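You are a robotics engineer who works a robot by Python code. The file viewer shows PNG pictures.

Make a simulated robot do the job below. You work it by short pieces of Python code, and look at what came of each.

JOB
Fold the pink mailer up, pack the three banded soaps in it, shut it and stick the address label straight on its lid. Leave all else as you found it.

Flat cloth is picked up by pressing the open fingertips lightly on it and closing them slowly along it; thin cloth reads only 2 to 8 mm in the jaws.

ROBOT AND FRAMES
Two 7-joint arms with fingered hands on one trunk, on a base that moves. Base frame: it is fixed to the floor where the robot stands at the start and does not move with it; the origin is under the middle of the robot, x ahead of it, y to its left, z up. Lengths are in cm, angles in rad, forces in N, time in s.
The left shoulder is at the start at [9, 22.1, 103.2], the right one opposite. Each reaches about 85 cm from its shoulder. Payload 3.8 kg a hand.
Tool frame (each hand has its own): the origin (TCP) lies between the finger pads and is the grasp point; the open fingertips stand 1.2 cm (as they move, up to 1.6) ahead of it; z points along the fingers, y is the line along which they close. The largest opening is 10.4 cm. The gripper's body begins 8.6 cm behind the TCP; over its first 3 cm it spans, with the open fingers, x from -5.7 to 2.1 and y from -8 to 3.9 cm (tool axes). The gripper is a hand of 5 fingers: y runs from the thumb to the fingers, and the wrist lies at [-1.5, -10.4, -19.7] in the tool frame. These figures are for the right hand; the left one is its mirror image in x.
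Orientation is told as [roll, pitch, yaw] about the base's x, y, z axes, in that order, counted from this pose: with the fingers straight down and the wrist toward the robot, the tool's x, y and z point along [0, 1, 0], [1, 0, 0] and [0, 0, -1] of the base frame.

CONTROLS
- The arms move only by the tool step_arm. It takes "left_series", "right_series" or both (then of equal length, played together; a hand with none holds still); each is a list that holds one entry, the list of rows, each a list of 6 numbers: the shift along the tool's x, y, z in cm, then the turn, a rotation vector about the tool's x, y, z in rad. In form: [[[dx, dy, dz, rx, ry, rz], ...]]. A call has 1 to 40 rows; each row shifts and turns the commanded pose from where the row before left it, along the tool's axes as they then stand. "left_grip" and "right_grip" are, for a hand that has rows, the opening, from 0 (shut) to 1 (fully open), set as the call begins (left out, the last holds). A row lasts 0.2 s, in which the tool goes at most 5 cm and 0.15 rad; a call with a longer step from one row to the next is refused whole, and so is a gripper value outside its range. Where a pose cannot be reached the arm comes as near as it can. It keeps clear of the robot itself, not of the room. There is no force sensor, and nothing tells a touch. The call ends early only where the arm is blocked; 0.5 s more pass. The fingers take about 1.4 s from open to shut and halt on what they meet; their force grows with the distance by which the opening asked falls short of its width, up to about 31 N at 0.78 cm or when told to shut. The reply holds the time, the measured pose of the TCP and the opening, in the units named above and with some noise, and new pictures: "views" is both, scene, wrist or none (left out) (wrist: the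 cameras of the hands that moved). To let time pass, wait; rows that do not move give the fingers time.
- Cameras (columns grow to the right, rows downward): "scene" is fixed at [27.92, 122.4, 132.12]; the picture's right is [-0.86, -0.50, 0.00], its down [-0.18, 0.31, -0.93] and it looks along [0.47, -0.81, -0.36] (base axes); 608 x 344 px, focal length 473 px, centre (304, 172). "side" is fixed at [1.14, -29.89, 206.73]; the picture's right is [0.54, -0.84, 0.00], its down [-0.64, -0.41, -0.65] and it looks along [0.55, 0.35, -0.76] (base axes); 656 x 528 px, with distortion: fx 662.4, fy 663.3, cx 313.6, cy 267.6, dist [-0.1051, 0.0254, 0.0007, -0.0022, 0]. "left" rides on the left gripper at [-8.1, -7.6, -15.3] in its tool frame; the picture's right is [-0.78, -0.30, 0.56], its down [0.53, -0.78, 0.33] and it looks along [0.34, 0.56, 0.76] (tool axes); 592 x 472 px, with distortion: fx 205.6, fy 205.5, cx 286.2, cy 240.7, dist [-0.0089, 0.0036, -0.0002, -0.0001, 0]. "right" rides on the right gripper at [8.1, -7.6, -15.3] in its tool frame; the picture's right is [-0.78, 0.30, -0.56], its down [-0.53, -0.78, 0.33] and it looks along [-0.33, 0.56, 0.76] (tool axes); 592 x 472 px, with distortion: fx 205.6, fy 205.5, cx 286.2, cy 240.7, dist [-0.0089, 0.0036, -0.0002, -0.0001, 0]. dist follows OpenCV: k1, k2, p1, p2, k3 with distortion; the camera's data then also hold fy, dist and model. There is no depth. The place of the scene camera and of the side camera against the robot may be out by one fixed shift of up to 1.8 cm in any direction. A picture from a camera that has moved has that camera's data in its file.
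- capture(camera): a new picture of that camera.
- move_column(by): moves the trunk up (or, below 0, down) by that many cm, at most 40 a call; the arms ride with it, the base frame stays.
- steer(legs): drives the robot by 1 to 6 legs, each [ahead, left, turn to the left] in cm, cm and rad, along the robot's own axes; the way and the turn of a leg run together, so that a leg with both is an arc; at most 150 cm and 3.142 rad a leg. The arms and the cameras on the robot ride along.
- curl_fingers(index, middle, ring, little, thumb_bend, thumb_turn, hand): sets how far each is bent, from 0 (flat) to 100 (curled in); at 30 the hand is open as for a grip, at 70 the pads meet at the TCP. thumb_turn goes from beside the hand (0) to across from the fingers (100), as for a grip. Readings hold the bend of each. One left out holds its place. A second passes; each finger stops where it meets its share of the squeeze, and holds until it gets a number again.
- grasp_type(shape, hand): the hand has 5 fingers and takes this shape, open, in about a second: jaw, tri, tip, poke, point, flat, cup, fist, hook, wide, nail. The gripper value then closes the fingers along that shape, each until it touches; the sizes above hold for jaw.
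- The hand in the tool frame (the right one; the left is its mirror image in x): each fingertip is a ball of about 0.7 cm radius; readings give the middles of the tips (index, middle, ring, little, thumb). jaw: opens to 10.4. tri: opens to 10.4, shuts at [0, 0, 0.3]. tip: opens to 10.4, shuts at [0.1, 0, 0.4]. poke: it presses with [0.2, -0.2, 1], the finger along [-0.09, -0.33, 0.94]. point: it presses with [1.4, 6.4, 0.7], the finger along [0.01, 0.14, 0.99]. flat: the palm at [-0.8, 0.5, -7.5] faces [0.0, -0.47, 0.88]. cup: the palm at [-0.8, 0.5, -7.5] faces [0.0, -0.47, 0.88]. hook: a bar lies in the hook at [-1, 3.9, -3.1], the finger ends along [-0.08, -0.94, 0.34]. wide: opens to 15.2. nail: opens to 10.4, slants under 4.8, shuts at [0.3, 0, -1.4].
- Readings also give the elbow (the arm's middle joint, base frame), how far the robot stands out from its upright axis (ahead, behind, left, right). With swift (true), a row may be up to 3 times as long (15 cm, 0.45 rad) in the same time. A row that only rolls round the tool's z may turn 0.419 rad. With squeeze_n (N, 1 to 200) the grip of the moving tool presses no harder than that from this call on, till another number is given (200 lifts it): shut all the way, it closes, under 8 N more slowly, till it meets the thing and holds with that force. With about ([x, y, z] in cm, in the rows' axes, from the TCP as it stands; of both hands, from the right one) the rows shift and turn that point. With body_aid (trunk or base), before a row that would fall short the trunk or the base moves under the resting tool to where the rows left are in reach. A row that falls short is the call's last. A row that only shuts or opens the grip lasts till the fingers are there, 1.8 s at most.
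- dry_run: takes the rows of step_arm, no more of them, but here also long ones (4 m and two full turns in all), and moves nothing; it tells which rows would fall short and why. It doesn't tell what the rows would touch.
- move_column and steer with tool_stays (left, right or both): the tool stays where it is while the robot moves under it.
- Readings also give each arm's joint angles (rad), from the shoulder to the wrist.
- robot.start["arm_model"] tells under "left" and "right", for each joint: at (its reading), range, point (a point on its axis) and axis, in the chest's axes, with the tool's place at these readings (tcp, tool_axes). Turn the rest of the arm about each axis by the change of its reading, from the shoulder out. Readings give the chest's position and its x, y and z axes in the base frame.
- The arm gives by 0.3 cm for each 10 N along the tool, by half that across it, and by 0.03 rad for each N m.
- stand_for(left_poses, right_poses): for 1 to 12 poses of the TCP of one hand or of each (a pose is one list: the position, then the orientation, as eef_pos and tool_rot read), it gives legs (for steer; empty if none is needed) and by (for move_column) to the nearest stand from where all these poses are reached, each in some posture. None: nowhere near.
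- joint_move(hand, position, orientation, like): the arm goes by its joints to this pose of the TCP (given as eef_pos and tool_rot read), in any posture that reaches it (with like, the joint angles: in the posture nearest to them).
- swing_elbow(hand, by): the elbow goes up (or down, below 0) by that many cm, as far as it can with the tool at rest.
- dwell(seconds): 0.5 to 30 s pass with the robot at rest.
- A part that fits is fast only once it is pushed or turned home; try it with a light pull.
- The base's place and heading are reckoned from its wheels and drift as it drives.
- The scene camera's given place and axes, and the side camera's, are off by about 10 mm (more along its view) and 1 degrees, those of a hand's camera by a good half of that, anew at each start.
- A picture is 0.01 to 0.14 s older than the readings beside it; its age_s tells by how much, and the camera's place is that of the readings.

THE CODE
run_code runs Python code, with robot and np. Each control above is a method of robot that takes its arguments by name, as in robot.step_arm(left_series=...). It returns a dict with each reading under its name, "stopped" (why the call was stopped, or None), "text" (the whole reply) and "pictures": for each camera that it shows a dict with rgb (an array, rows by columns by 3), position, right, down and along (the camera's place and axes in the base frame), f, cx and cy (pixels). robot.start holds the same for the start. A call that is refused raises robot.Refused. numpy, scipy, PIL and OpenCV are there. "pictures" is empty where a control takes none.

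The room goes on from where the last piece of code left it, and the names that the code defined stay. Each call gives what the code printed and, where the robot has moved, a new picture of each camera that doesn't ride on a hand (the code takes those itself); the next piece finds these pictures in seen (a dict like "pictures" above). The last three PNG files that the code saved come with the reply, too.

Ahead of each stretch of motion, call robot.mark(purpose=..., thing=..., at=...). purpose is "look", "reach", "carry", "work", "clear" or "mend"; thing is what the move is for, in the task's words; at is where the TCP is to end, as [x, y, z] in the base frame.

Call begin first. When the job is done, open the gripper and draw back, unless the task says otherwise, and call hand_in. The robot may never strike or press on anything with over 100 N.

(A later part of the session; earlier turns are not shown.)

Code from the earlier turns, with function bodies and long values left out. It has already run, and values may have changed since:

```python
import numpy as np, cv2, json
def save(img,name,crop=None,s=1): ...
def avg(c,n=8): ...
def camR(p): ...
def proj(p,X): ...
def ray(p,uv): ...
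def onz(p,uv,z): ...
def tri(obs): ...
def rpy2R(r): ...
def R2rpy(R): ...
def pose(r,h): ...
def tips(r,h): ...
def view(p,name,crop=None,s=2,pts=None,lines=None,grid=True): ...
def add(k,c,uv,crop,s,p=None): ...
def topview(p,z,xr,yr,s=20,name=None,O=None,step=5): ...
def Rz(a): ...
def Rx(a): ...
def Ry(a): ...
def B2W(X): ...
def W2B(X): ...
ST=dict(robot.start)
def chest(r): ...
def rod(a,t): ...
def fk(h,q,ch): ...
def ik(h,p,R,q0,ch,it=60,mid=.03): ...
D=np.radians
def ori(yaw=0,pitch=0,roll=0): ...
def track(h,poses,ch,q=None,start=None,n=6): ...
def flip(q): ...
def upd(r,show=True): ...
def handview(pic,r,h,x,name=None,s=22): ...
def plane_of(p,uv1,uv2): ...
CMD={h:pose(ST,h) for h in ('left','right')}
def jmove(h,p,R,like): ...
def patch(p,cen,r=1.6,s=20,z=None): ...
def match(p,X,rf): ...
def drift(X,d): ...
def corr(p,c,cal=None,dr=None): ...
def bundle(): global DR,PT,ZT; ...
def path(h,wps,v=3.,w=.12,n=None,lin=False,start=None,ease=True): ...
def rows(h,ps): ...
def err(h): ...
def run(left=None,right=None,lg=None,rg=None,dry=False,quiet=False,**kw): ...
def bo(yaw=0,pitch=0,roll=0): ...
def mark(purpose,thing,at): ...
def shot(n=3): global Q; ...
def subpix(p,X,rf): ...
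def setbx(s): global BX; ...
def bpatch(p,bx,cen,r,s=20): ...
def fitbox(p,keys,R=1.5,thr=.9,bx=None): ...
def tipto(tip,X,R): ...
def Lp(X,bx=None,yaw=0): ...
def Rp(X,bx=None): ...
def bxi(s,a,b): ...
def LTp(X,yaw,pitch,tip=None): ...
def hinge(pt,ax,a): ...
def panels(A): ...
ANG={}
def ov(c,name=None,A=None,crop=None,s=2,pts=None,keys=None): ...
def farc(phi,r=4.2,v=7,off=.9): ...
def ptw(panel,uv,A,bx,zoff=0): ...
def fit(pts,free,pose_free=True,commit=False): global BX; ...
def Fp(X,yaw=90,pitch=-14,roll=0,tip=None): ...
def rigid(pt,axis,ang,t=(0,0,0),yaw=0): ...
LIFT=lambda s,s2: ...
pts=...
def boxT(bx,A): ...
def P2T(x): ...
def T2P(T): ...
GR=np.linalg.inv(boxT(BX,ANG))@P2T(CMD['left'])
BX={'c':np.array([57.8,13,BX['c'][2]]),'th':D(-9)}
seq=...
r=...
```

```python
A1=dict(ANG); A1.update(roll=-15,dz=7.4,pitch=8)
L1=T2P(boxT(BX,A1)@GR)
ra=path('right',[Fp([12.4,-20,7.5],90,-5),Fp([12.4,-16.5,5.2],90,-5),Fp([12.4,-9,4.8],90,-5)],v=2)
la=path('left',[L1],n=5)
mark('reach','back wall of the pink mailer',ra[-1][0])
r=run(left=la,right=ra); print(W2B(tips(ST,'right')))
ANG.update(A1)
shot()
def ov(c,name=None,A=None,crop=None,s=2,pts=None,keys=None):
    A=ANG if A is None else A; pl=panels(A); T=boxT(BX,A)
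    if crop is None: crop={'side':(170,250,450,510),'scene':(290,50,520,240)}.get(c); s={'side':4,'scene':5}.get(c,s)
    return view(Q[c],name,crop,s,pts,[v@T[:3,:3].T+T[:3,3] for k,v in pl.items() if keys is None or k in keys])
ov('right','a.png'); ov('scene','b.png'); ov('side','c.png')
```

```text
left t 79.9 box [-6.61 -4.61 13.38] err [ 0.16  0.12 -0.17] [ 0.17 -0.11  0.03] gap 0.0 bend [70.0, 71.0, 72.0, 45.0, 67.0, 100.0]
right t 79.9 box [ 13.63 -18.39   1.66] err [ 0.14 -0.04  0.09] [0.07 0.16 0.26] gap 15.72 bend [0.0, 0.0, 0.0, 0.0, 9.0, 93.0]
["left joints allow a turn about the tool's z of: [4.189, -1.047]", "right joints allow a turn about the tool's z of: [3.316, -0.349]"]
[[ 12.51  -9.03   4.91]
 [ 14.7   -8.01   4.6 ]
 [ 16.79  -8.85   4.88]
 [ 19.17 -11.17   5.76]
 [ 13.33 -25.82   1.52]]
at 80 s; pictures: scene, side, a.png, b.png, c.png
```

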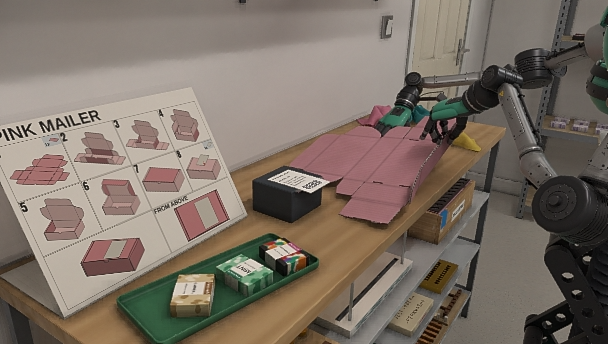

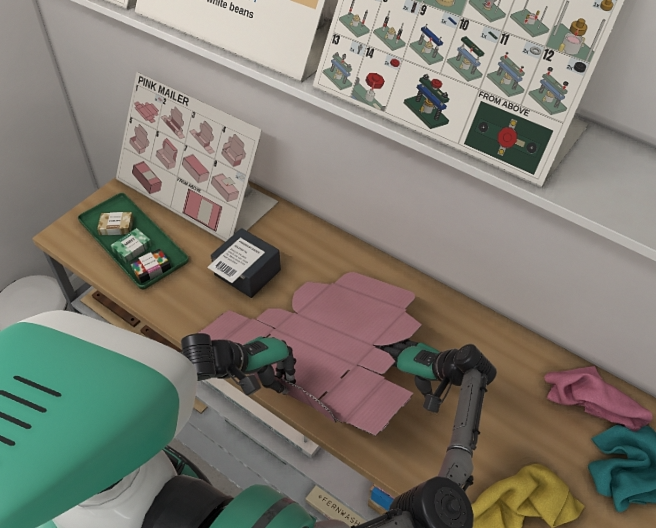

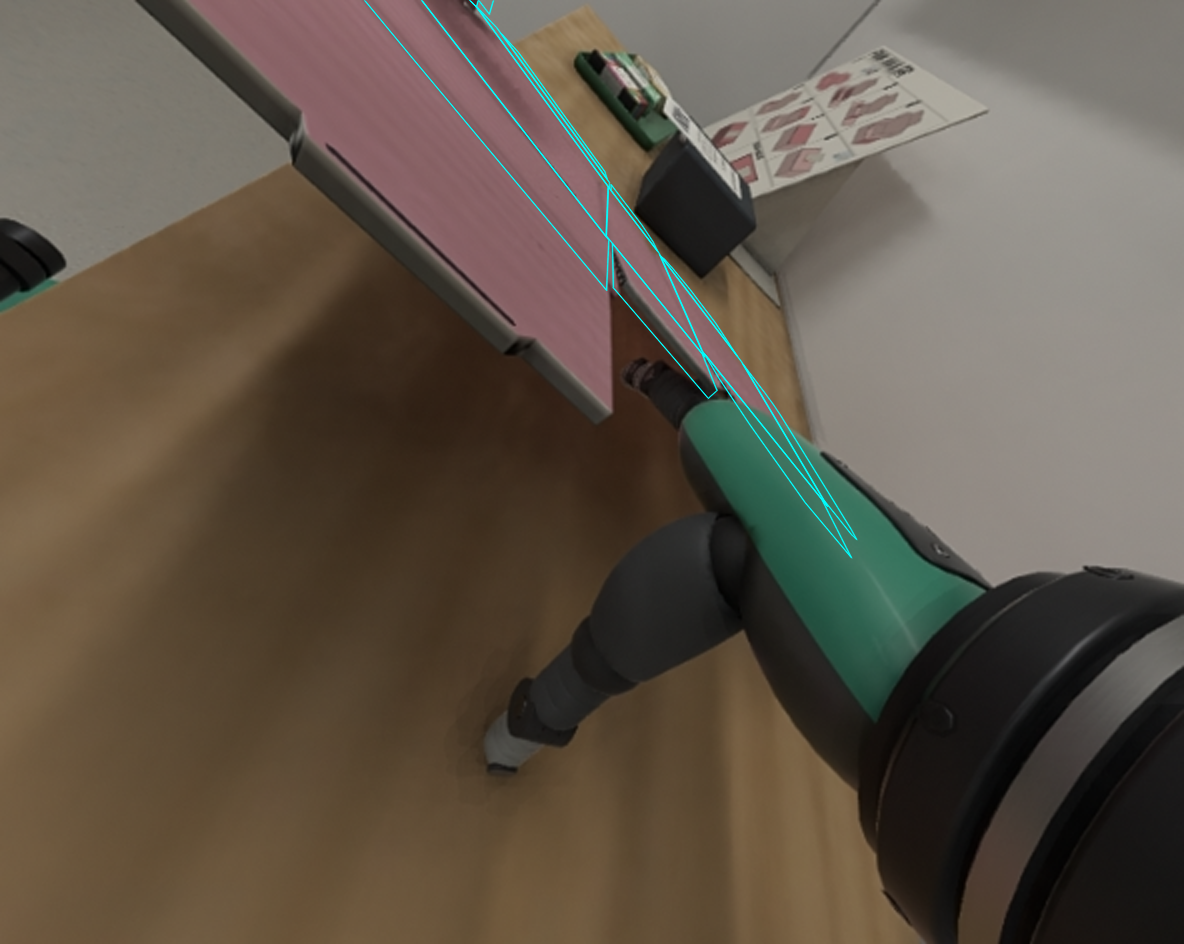

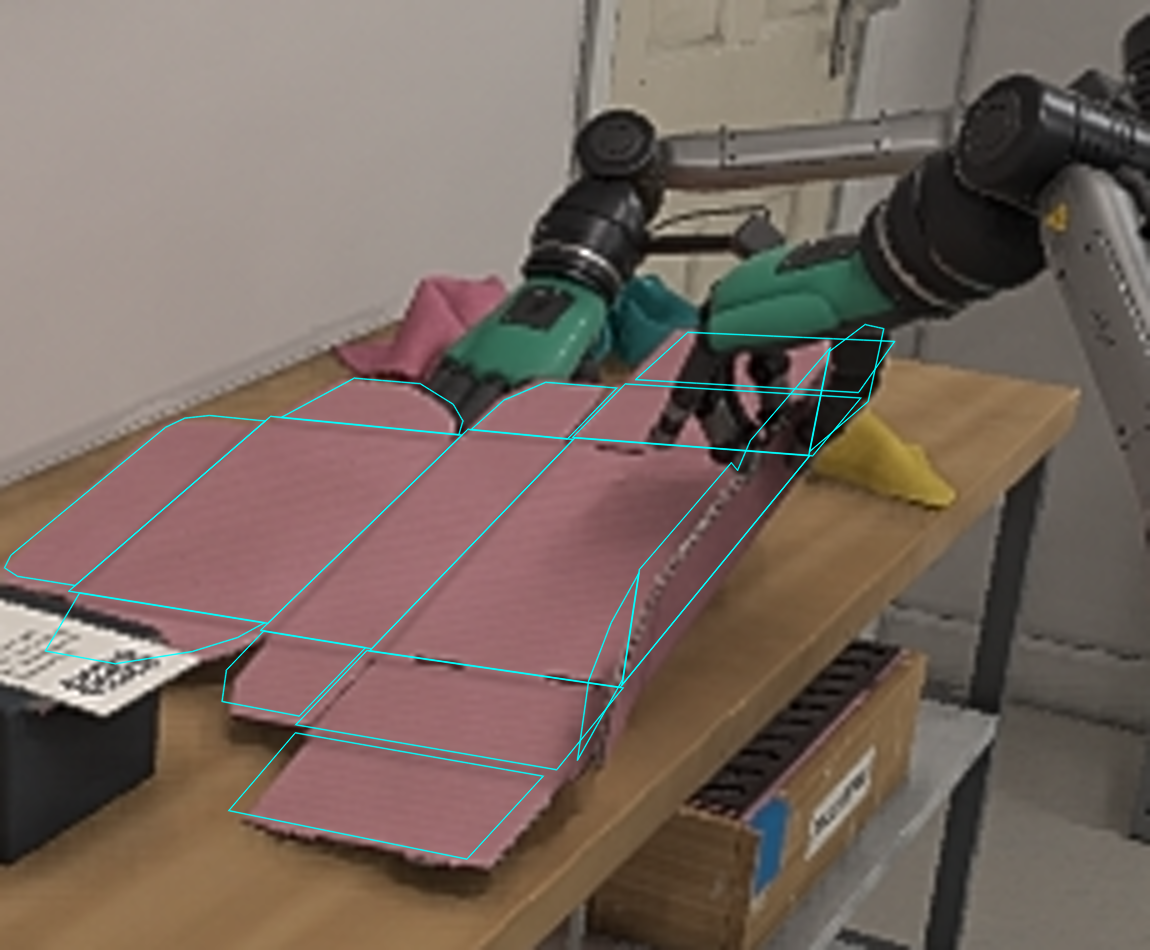

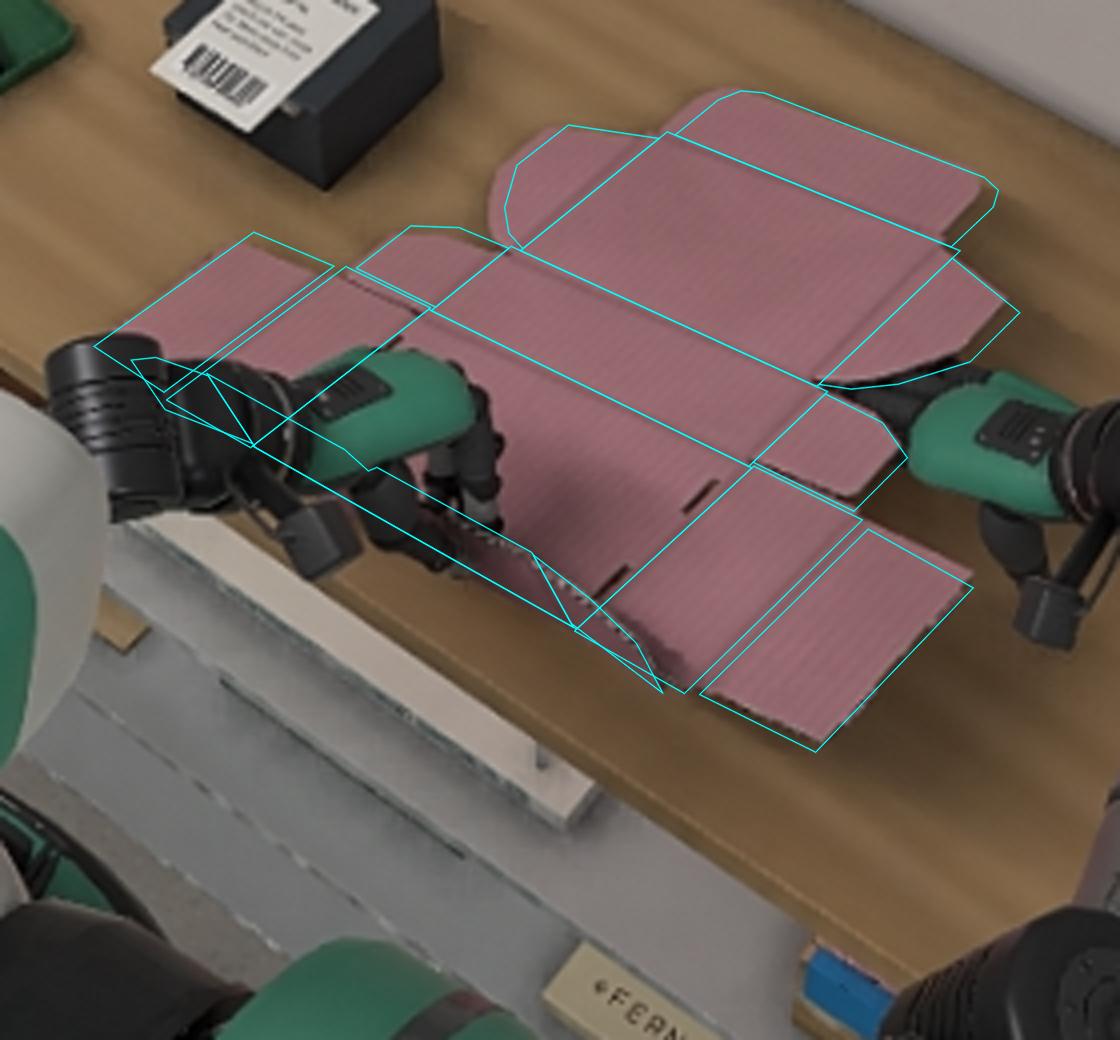

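```python
A2=dict(ANG); A2.update(roll=0,dz=2.2,pitch=-19)
bx2={'c':B2W([-.36,0,0]),'th':BX['th']-D(1)}
L2=T2P(boxT(bx2,A2)@GR); L2=(L2[0],Rz(BX['th'])@Ry(D(10))@Rz(-BX['th'])@L2[1])
print(W2B(L2[0]),np.degrees(R2rpy(L2[1])))
la=path('left',[L2],v=1.3,w=.08); ra=path('right',[Fp([11.4,-9,4.8],90,-5)],n=len(la))
mark('carry','pink mailer',L2[0])
r=run(left=la,right=ra); print(ST['left_fingertips'],ST['right_fingertips'])
ANG.update(A2); shot()
ov('right','a.png'); ov('scene','b.png'); ov('side','c.png')
```

```text
[-8.8  -5.78  3.28] [ -0.5  -23.89 -15.53]
left t 82.4 box [-8.83 -5.8   3.37] err [-0.03 -0.02  0.08] [ 0.06 -0.13  0.21] gap 0.0 bend [70.0, 71.0, 72.0, 45.0, 67.0, 100.0]
right t 82.4 box [ 12.68 -18.31   1.52] err [ 0.21  0.03 -0.05] [0.17 0.09 0.26] gap 15.82 bend [0.0, 0.0, 0.0, 0.0, 7.0, 94.0]
["left joints allow a turn about the tool's z of: [5.411, -0.873]", "right joints allow a turn about the tool's z of: [3.491, -0.524]"]
[[-0.63, 0.16, 0.34], [1.21, 0.21, 0.34], [2.81, -0.02, -0.14], [4.36, 3.95, -1.24], [0.07, -1.11, 0.28]] [[1.08, 9.62, -2.41], [-1.11, 10.6, -2.02], [-3.2, 9.78, -2.38], [-5.57, 7.53, -3.47], [0.32, -7.55, -0.57]]
at 82 s; pictures: scene, side, a.png, b.png, c.png
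```

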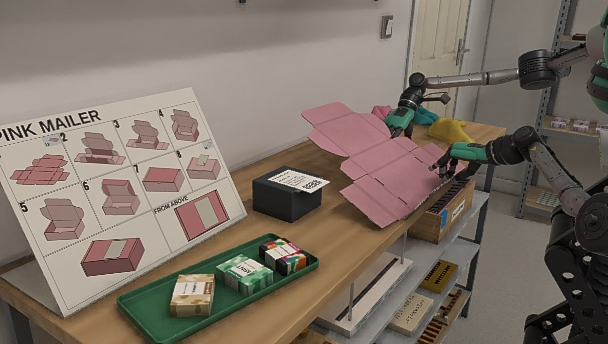

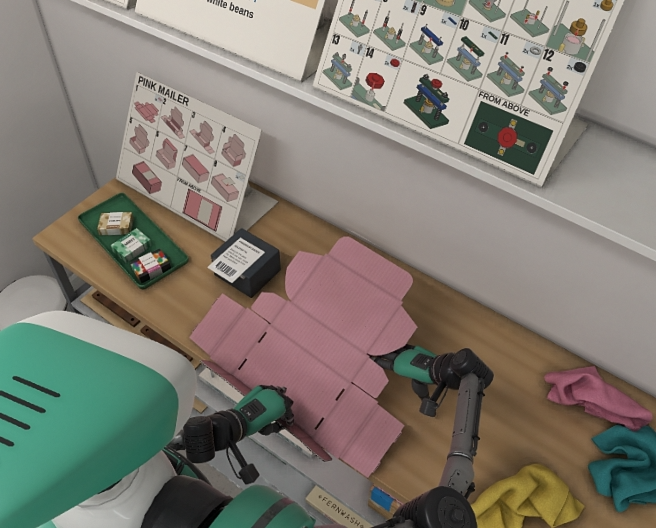

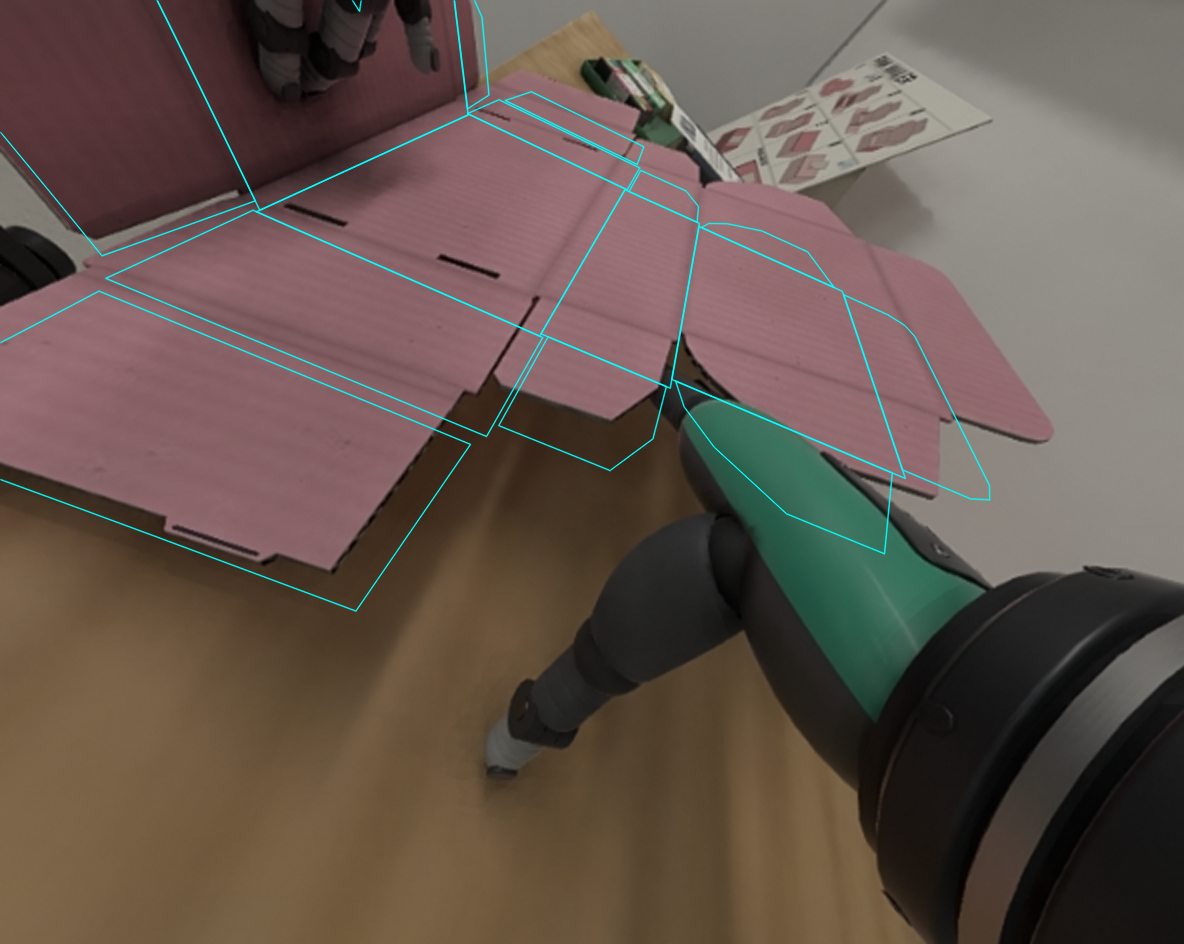

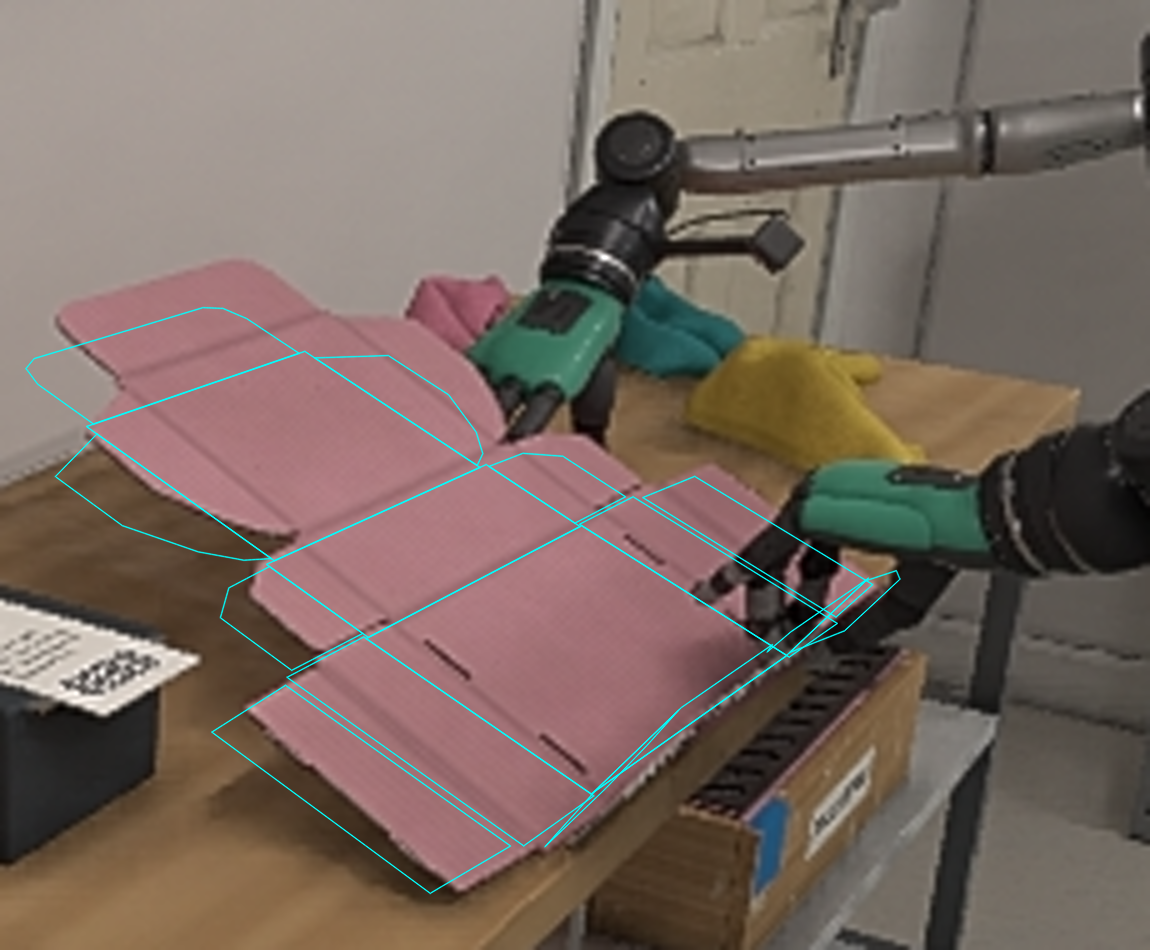

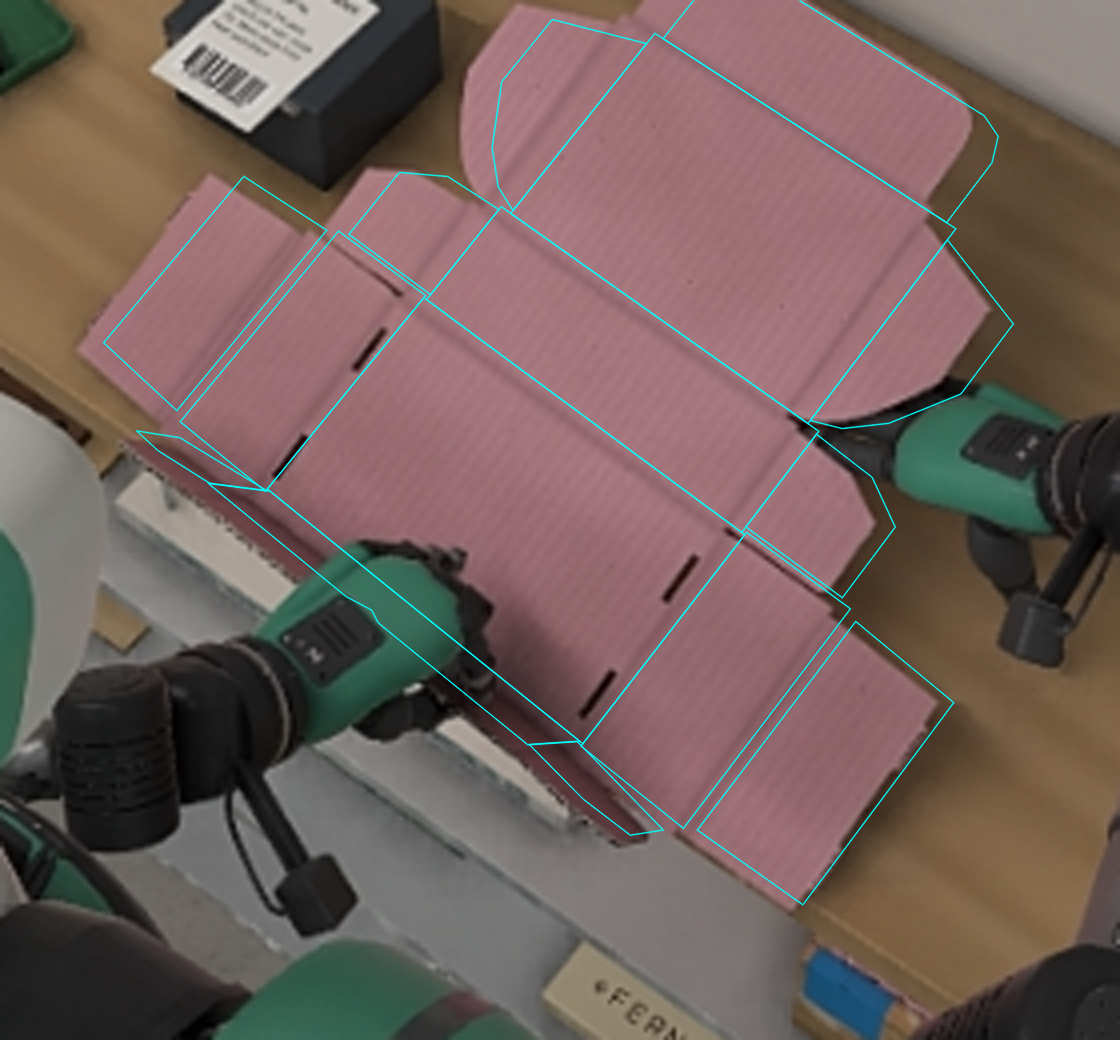

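```python
pts=[('side','floor',(3.5,-10.67),(681,579)),('side','floor',(-3.5,-10.67),(598,694)),('side','floor',(3.5,10.67),(370,349)),('side','floor',(-3.5,10.67),(290,457)),('side','iR',(6.05,-24.75),(940,701)),('side','iR',(-6.05,-24.75),(793,911)),('side','ebR',(11.37,-17.2),(877,521)),('side','dR',(23.4,-15.8),(991,309)),('side','dL',(23.4,15.8),(518,3)),('side','iL',(6.05,24.75),(210,174)),('side','iL',(-6.05,24.75),(79,350)),
('scene','floor',(3.5,10.67),(448,660)),('scene','floor',(-3.5,10.67),(564,754)),('scene','iL',(6.05,24.75),(243,709)),('scene','iL',(-6.05,24.75),(459,890)),('scene','floor',(3.5,-10.67),(644,550)),
('right','iR',(6.05,-24.75),(333,570)),('right','floor',(3.5,-10.67),(469,266)),('right','floor',(-3.5,-10.67),(316,215)),('right','ebR',(11.37,-17.2),(611,418)),('right','dR',(23.4,-15.8),(937,494)),('side','efR',(-11.37,-17.2),(622,845))]
BXt=dict(BX)
fit(pts,['roll','pitch','dz','b','dR','f'],commit=True)
edge=lambda X: X[0]-(49.4+.083*X[1])
for v in (-11,0,11): X=ptw('floor',(-6.6,v),ANG,BX); print(v,X,'inside edge by',round(edge(X),2))
print(W2B(tips(ST,'right')),W2B(tips(ST,'left')))
```

```text
[56.66 13.45 85.96] -8.31 {'roll': np.float64(0.9), 'pitch': np.float64(-24.7), 'dz': np.float64(3.0), 'b': np.float64(0.3), 'dR': np.float64(3.0), 'f': np.float64(80.5)} res mm [0.5 0.  0.8 0.6 1.1 0.4 1.5 0.8 1.1 0.9 0.5 1.8 2.  0.7 1.5 1.4 0.6 0.2 0.9 1.8 1.  1.1]
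-11 [49.15  3.43 86.13] inside edge by -0.53
0 [50.67 14.32 86.3 ] inside edge by 0.08
11 [52.19 25.22 86.46] inside edge by 0.69
[[ 12.65  -9.37   4.78]
 [ 14.84  -8.38   4.48]
 [ 16.93  -9.24   4.76]
 [ 19.28 -11.6    5.64]
 [ 13.27 -26.31   1.41]] [[-7.51 -6.64  3.12]
 [-7.23 -4.82  3.13]
 [-7.43 -3.18  3.47]
 [-4.08 -2.02  6.08]
 [-8.59 -5.8   2.66]]
at 82 s; pictures: none, as the robot has not moved
```

```python
BX={'c':B2W([1.8,0,0]),'th':BX['th']}
ANG.update(roll=0,dz=2.75)
print(W2B(CMD['left'][0]),W2B(tips(ST,'left'))[0])
LI=[-0.63,0.16,0.34]
cur=W2B(tips(ST,'left'))[0]
L3=tipto(LI,B2W([cur[0]+1.2+.45,cur[1],cur[2]-.3]),bo(-7,-5))
la=path('left',[L3],n=5); ra=path('right',[Fp([11.9,-8.8,4.9],90,-5)],n=5)
mark('work','pink mailer',L3[0])
r=run(left=la,right=ra,squeeze_n=12)
r=upd(robot.curl_fingers(hand='left',middle=42,ring=42)); print(r['left_fingertips'],r['left_bend']); print(W2B(tips(ST,'left')),err('left'))
shot()
ov('right','a.png',keys=[]); ov('left','b.png',keys=[]); ov('side','c.png',keys=[])
```

```text
[-9.48 -5.96  3.28] [-9.31 -6.64  3.12]
left t 83.8 box [-7.93 -5.99  3.53] err [-0.16  0.03  0.38] [-0.21 -0.34  0.01] gap 0.0 bend [71.0, 72.0, 72.0, 46.0, 66.0, 100.0]
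right t 83.8 box [ 12.85 -18.42   1.76] err [-0.16 -0.22  0.09] [ 0.09 -0.07  0.01] gap 15.81 bend [0.0, 0.0, 0.0, 0.0, 6.0, 95.0]
["left joints allow a turn about the tool's z of: [4.189, -1.222]", "right joints allow a turn about the tool's z of: [3.316, -0.349]"]
[[-0.58, 0.05, 0.35], [1.18, 1.45, 0.52], [2.66, 0.87, 0.07], [4.25, 3.9, -1.05], [-0.16, -1.35, 0.28]] [71.0, 64.0, 69.0, 46.0, 66.0, 100.0]
[[-7.88 -6.54  3.19]
 [-6.27 -4.96  3.15]
 [-6.71 -3.42  3.55]
 [-3.63 -2.18  4.94]
 [-9.22 -5.96  3.13]] (array([-0.12,  0.06,  0.39]), array([-0.  , -0.01,  0.  ]))
at 85 s; pictures: scene, side, a.png, b.png, c.png
```

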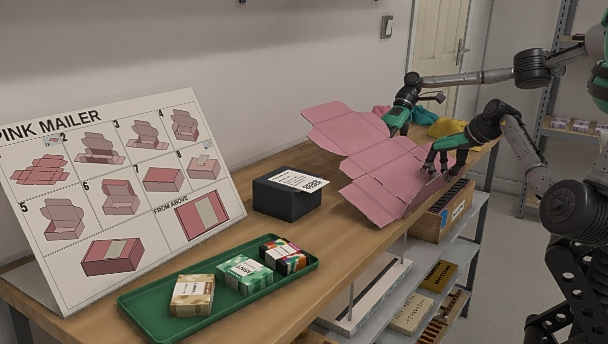

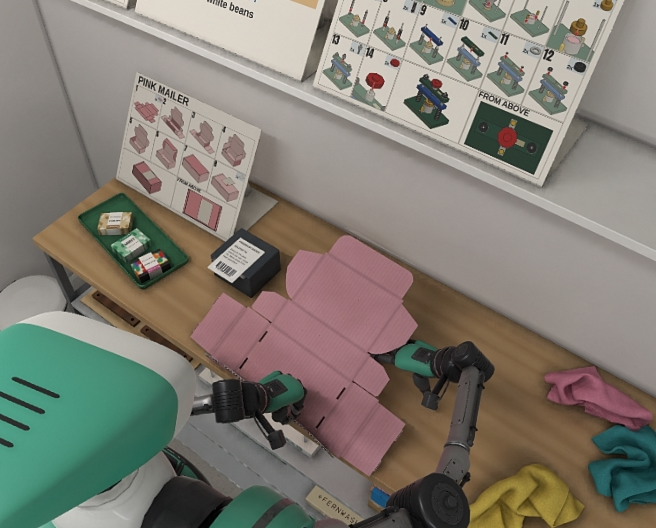

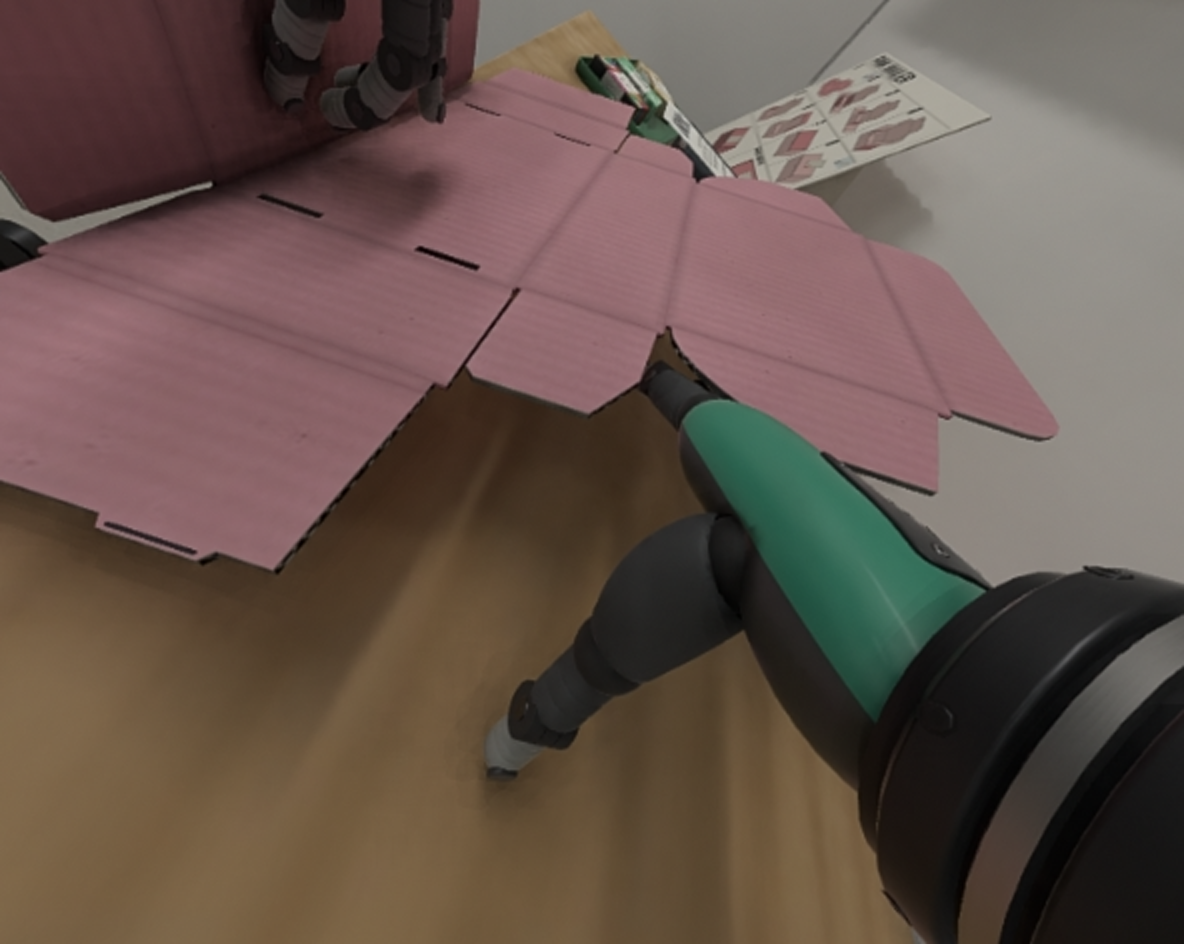

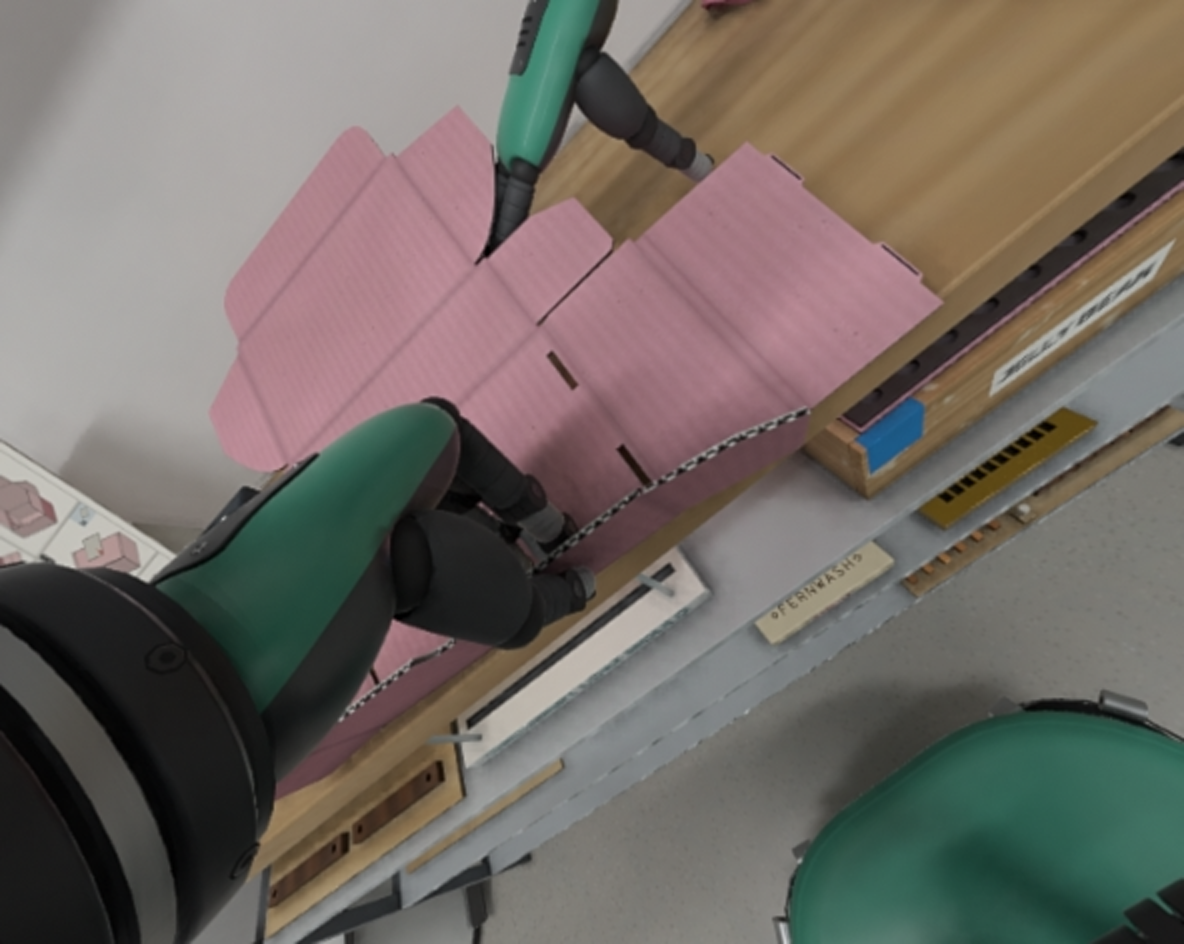

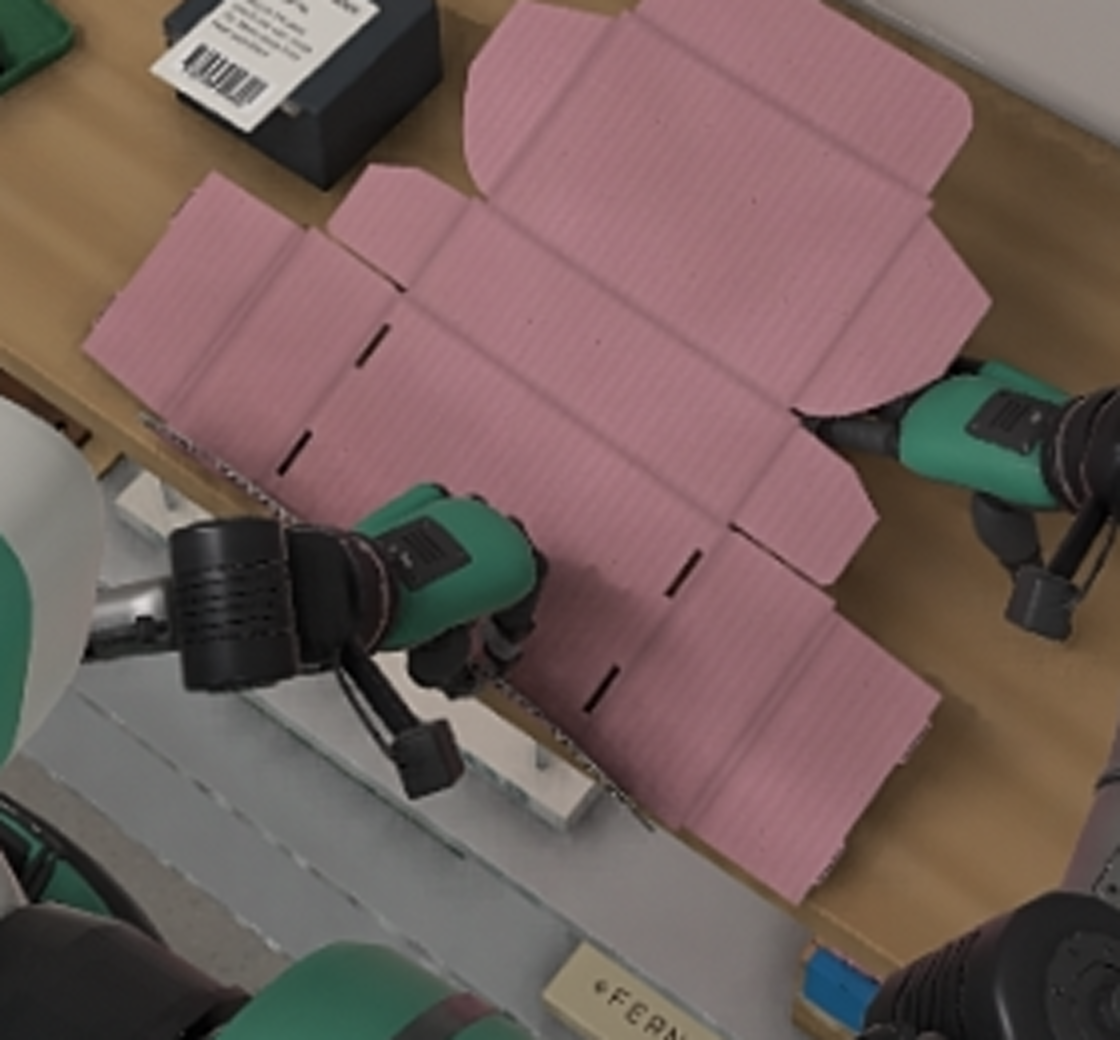

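```python
r=upd(robot.dwell(seconds=1.0)); print(r['left_fingertips'],r['left_bend'])
pts=[('side','floor',(3.5,-10.67),(685,573)),('side','floor',(-3.5,-10.67),(602,689)),('side','floor',(3.5,10.67),(373,345)),('side','floor',(-3.5,10.67),(295,452)),('side','iR',(6.05,-24.75),(942,697)),('side','iR',(-6.05,-24.75),(797,904)),('side','ebR',(11.37,-17.2),(880,517)),('side','dR',(23.4,-15.8),(993,302)),('side','iL',(6.05,24.75),(214,171)),('side','iL',(-6.05,24.75),(82,347)),
('right','iR',(6.05,-24.75),(278,569)),('right','floor',(3.5,-10.67),(448,257)),('right','floor',(-3.5,-10.67),(291,206)),('right','ebR',(11.37,-17.2),(590,412)),('right','dR',(23.4,-15.8),(937,490)),('left','floor',(3.5,-10.67),(563,370)),('left','floor',(-3.5,-10.67),(634,464)),('left','efR',(-11.37,-17.2),(808,411)),('left','f',(-13.1,-11),(650,486))]
fit(pts,['roll','pitch','dz','b','dR','f'],commit=True)
for v in (-11,-6,11): X=ptw('floor',(-6.6,v),ANG,BX); print(v,X,'inside edge by',round(edge(X),2))
BX={'c':B2W([6.6*(1-np.cos(D(ANG['pitch']))),0,0]),'th':BX['th']}
print(BX,W2B(tips(ST,'right')),W2B(tips(ST,'left')),err('left'))
```

```text
[[-0.58, 0.05, 0.35], [1.19, 1.48, 0.63], [2.61, 1.05, 0.0], [4.16, 3.92, -1.18], [-0.16, -1.35, 0.28]] [71.0, 62.0, 68.0, 46.0, 66.0, 100.0]
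[56.96 13.37 85.96] -8.21 {'roll': np.float64(1.0), 'pitch': np.float64(-25.4), 'dz': np.float64(3.1), 'b': np.float64(1.8), 'dR': np.float64(-1.1), 'f': np.float64(98.0)} res mm [0.4 0.6 0.5 0.4 0.3 0.6 0.5 0.3 0.5 1.  0.6 0.5 1.5 0.1 0.4 0.6 2.3 2.1 2.2]
-11 [49.51  3.33 86.17] inside edge by -0.17
-6 [50.18  8.29 86.25] inside edge by 0.1
11 [52.48 25.13 86.52] inside edge by 0.99
{'c': array([57.59, 13.28, 85.96]), 'th': np.float64(-0.1432195952133009)} [[ 12.62  -8.99   5.  ]
 [ 14.81  -7.98   4.7 ]
 [ 16.9   -8.83   4.98]
 [ 19.26 -11.17   5.87]
 [ 13.35 -25.93   1.64]] [[-7.06 -6.5   3.18]
 [-5.4  -4.91  3.04]
 [-5.72 -3.45  3.62]
 [-2.8  -2.24  5.06]
 [-8.4  -5.91  3.12]] (array([-0.14,  0.06,  0.38]), array([-0.  , -0.01,  0.  ]))
at 86 s; pictures: scene, side
```

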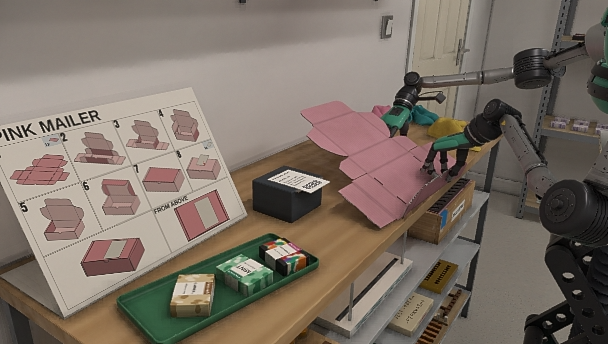

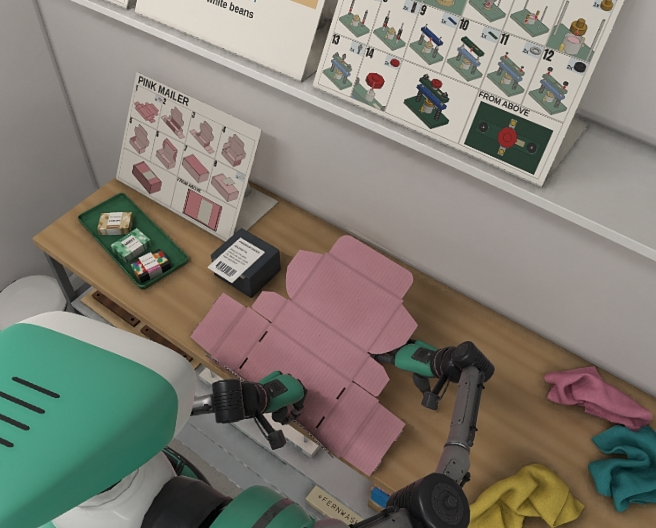

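```python
L4=tipto([-0.58,0.05,0.35],B2W([-6.85,-6.5,3.15]),bo(-7,-8))
la=path('left',[L4],n=3); ra=path('right',[Fp([12.9,-8.8,4.9],90,-5)],n=3)
r=run(left=la,right=ra,squeeze_n=200)
r=upd(robot.curl_fingers(hand='left',middle=40,ring=40)); print(r['left_fingertips'],r['left_bend']); print(W2B(tips(ST,'left')),err('left'))
shot()
ov('right','a.png',keys=[]); ov('left','b.png',keys=[]); ov('side','c.png',keys=[])
```

```text
left t 86.8 box [-7.17 -5.81  3.65] err [-0.28  0.14  0.16] [-0.05  0.05  0.3 ] gap 0.0 bend [70.0, 42.0, 46.0, 46.0, 67.0, 100.0]
right t 86.8 box [ 13.9  -18.09   1.7 ] err [-0.06  0.09  0.03] [ 0.11  0.04 -0.09] gap 15.85 bend [0.0, 0.0, 0.0, 0.0, 6.0, 95.0]
["left joints allow a turn about the tool's z of: [4.189, -1.222]", "right joints allow a turn about the tool's z of: [3.316, -0.349]"]
[[-0.58, 0.05, 0.35], [1.09, 4.62, 0.39], [2.71, 4.59, 0.07], [4.16, 3.92, -1.18], [-0.06, -1.19, 0.32]] [70.0, 40.0, 40.0, 46.0, 67.0, 100.0]
[[-7.14 -6.4   3.31]
 [-2.45 -5.27  3.9 ]
 [-2.33 -3.65  4.21]
 [-3.   -2.11  5.36]
 [-8.31 -5.74  3.16]] (array([-0.28,  0.14,  0.16]), array([-0.  , -0.  ,  0.01]))
at 88 s; pictures: scene, side, a.png, b.png, c.png
```

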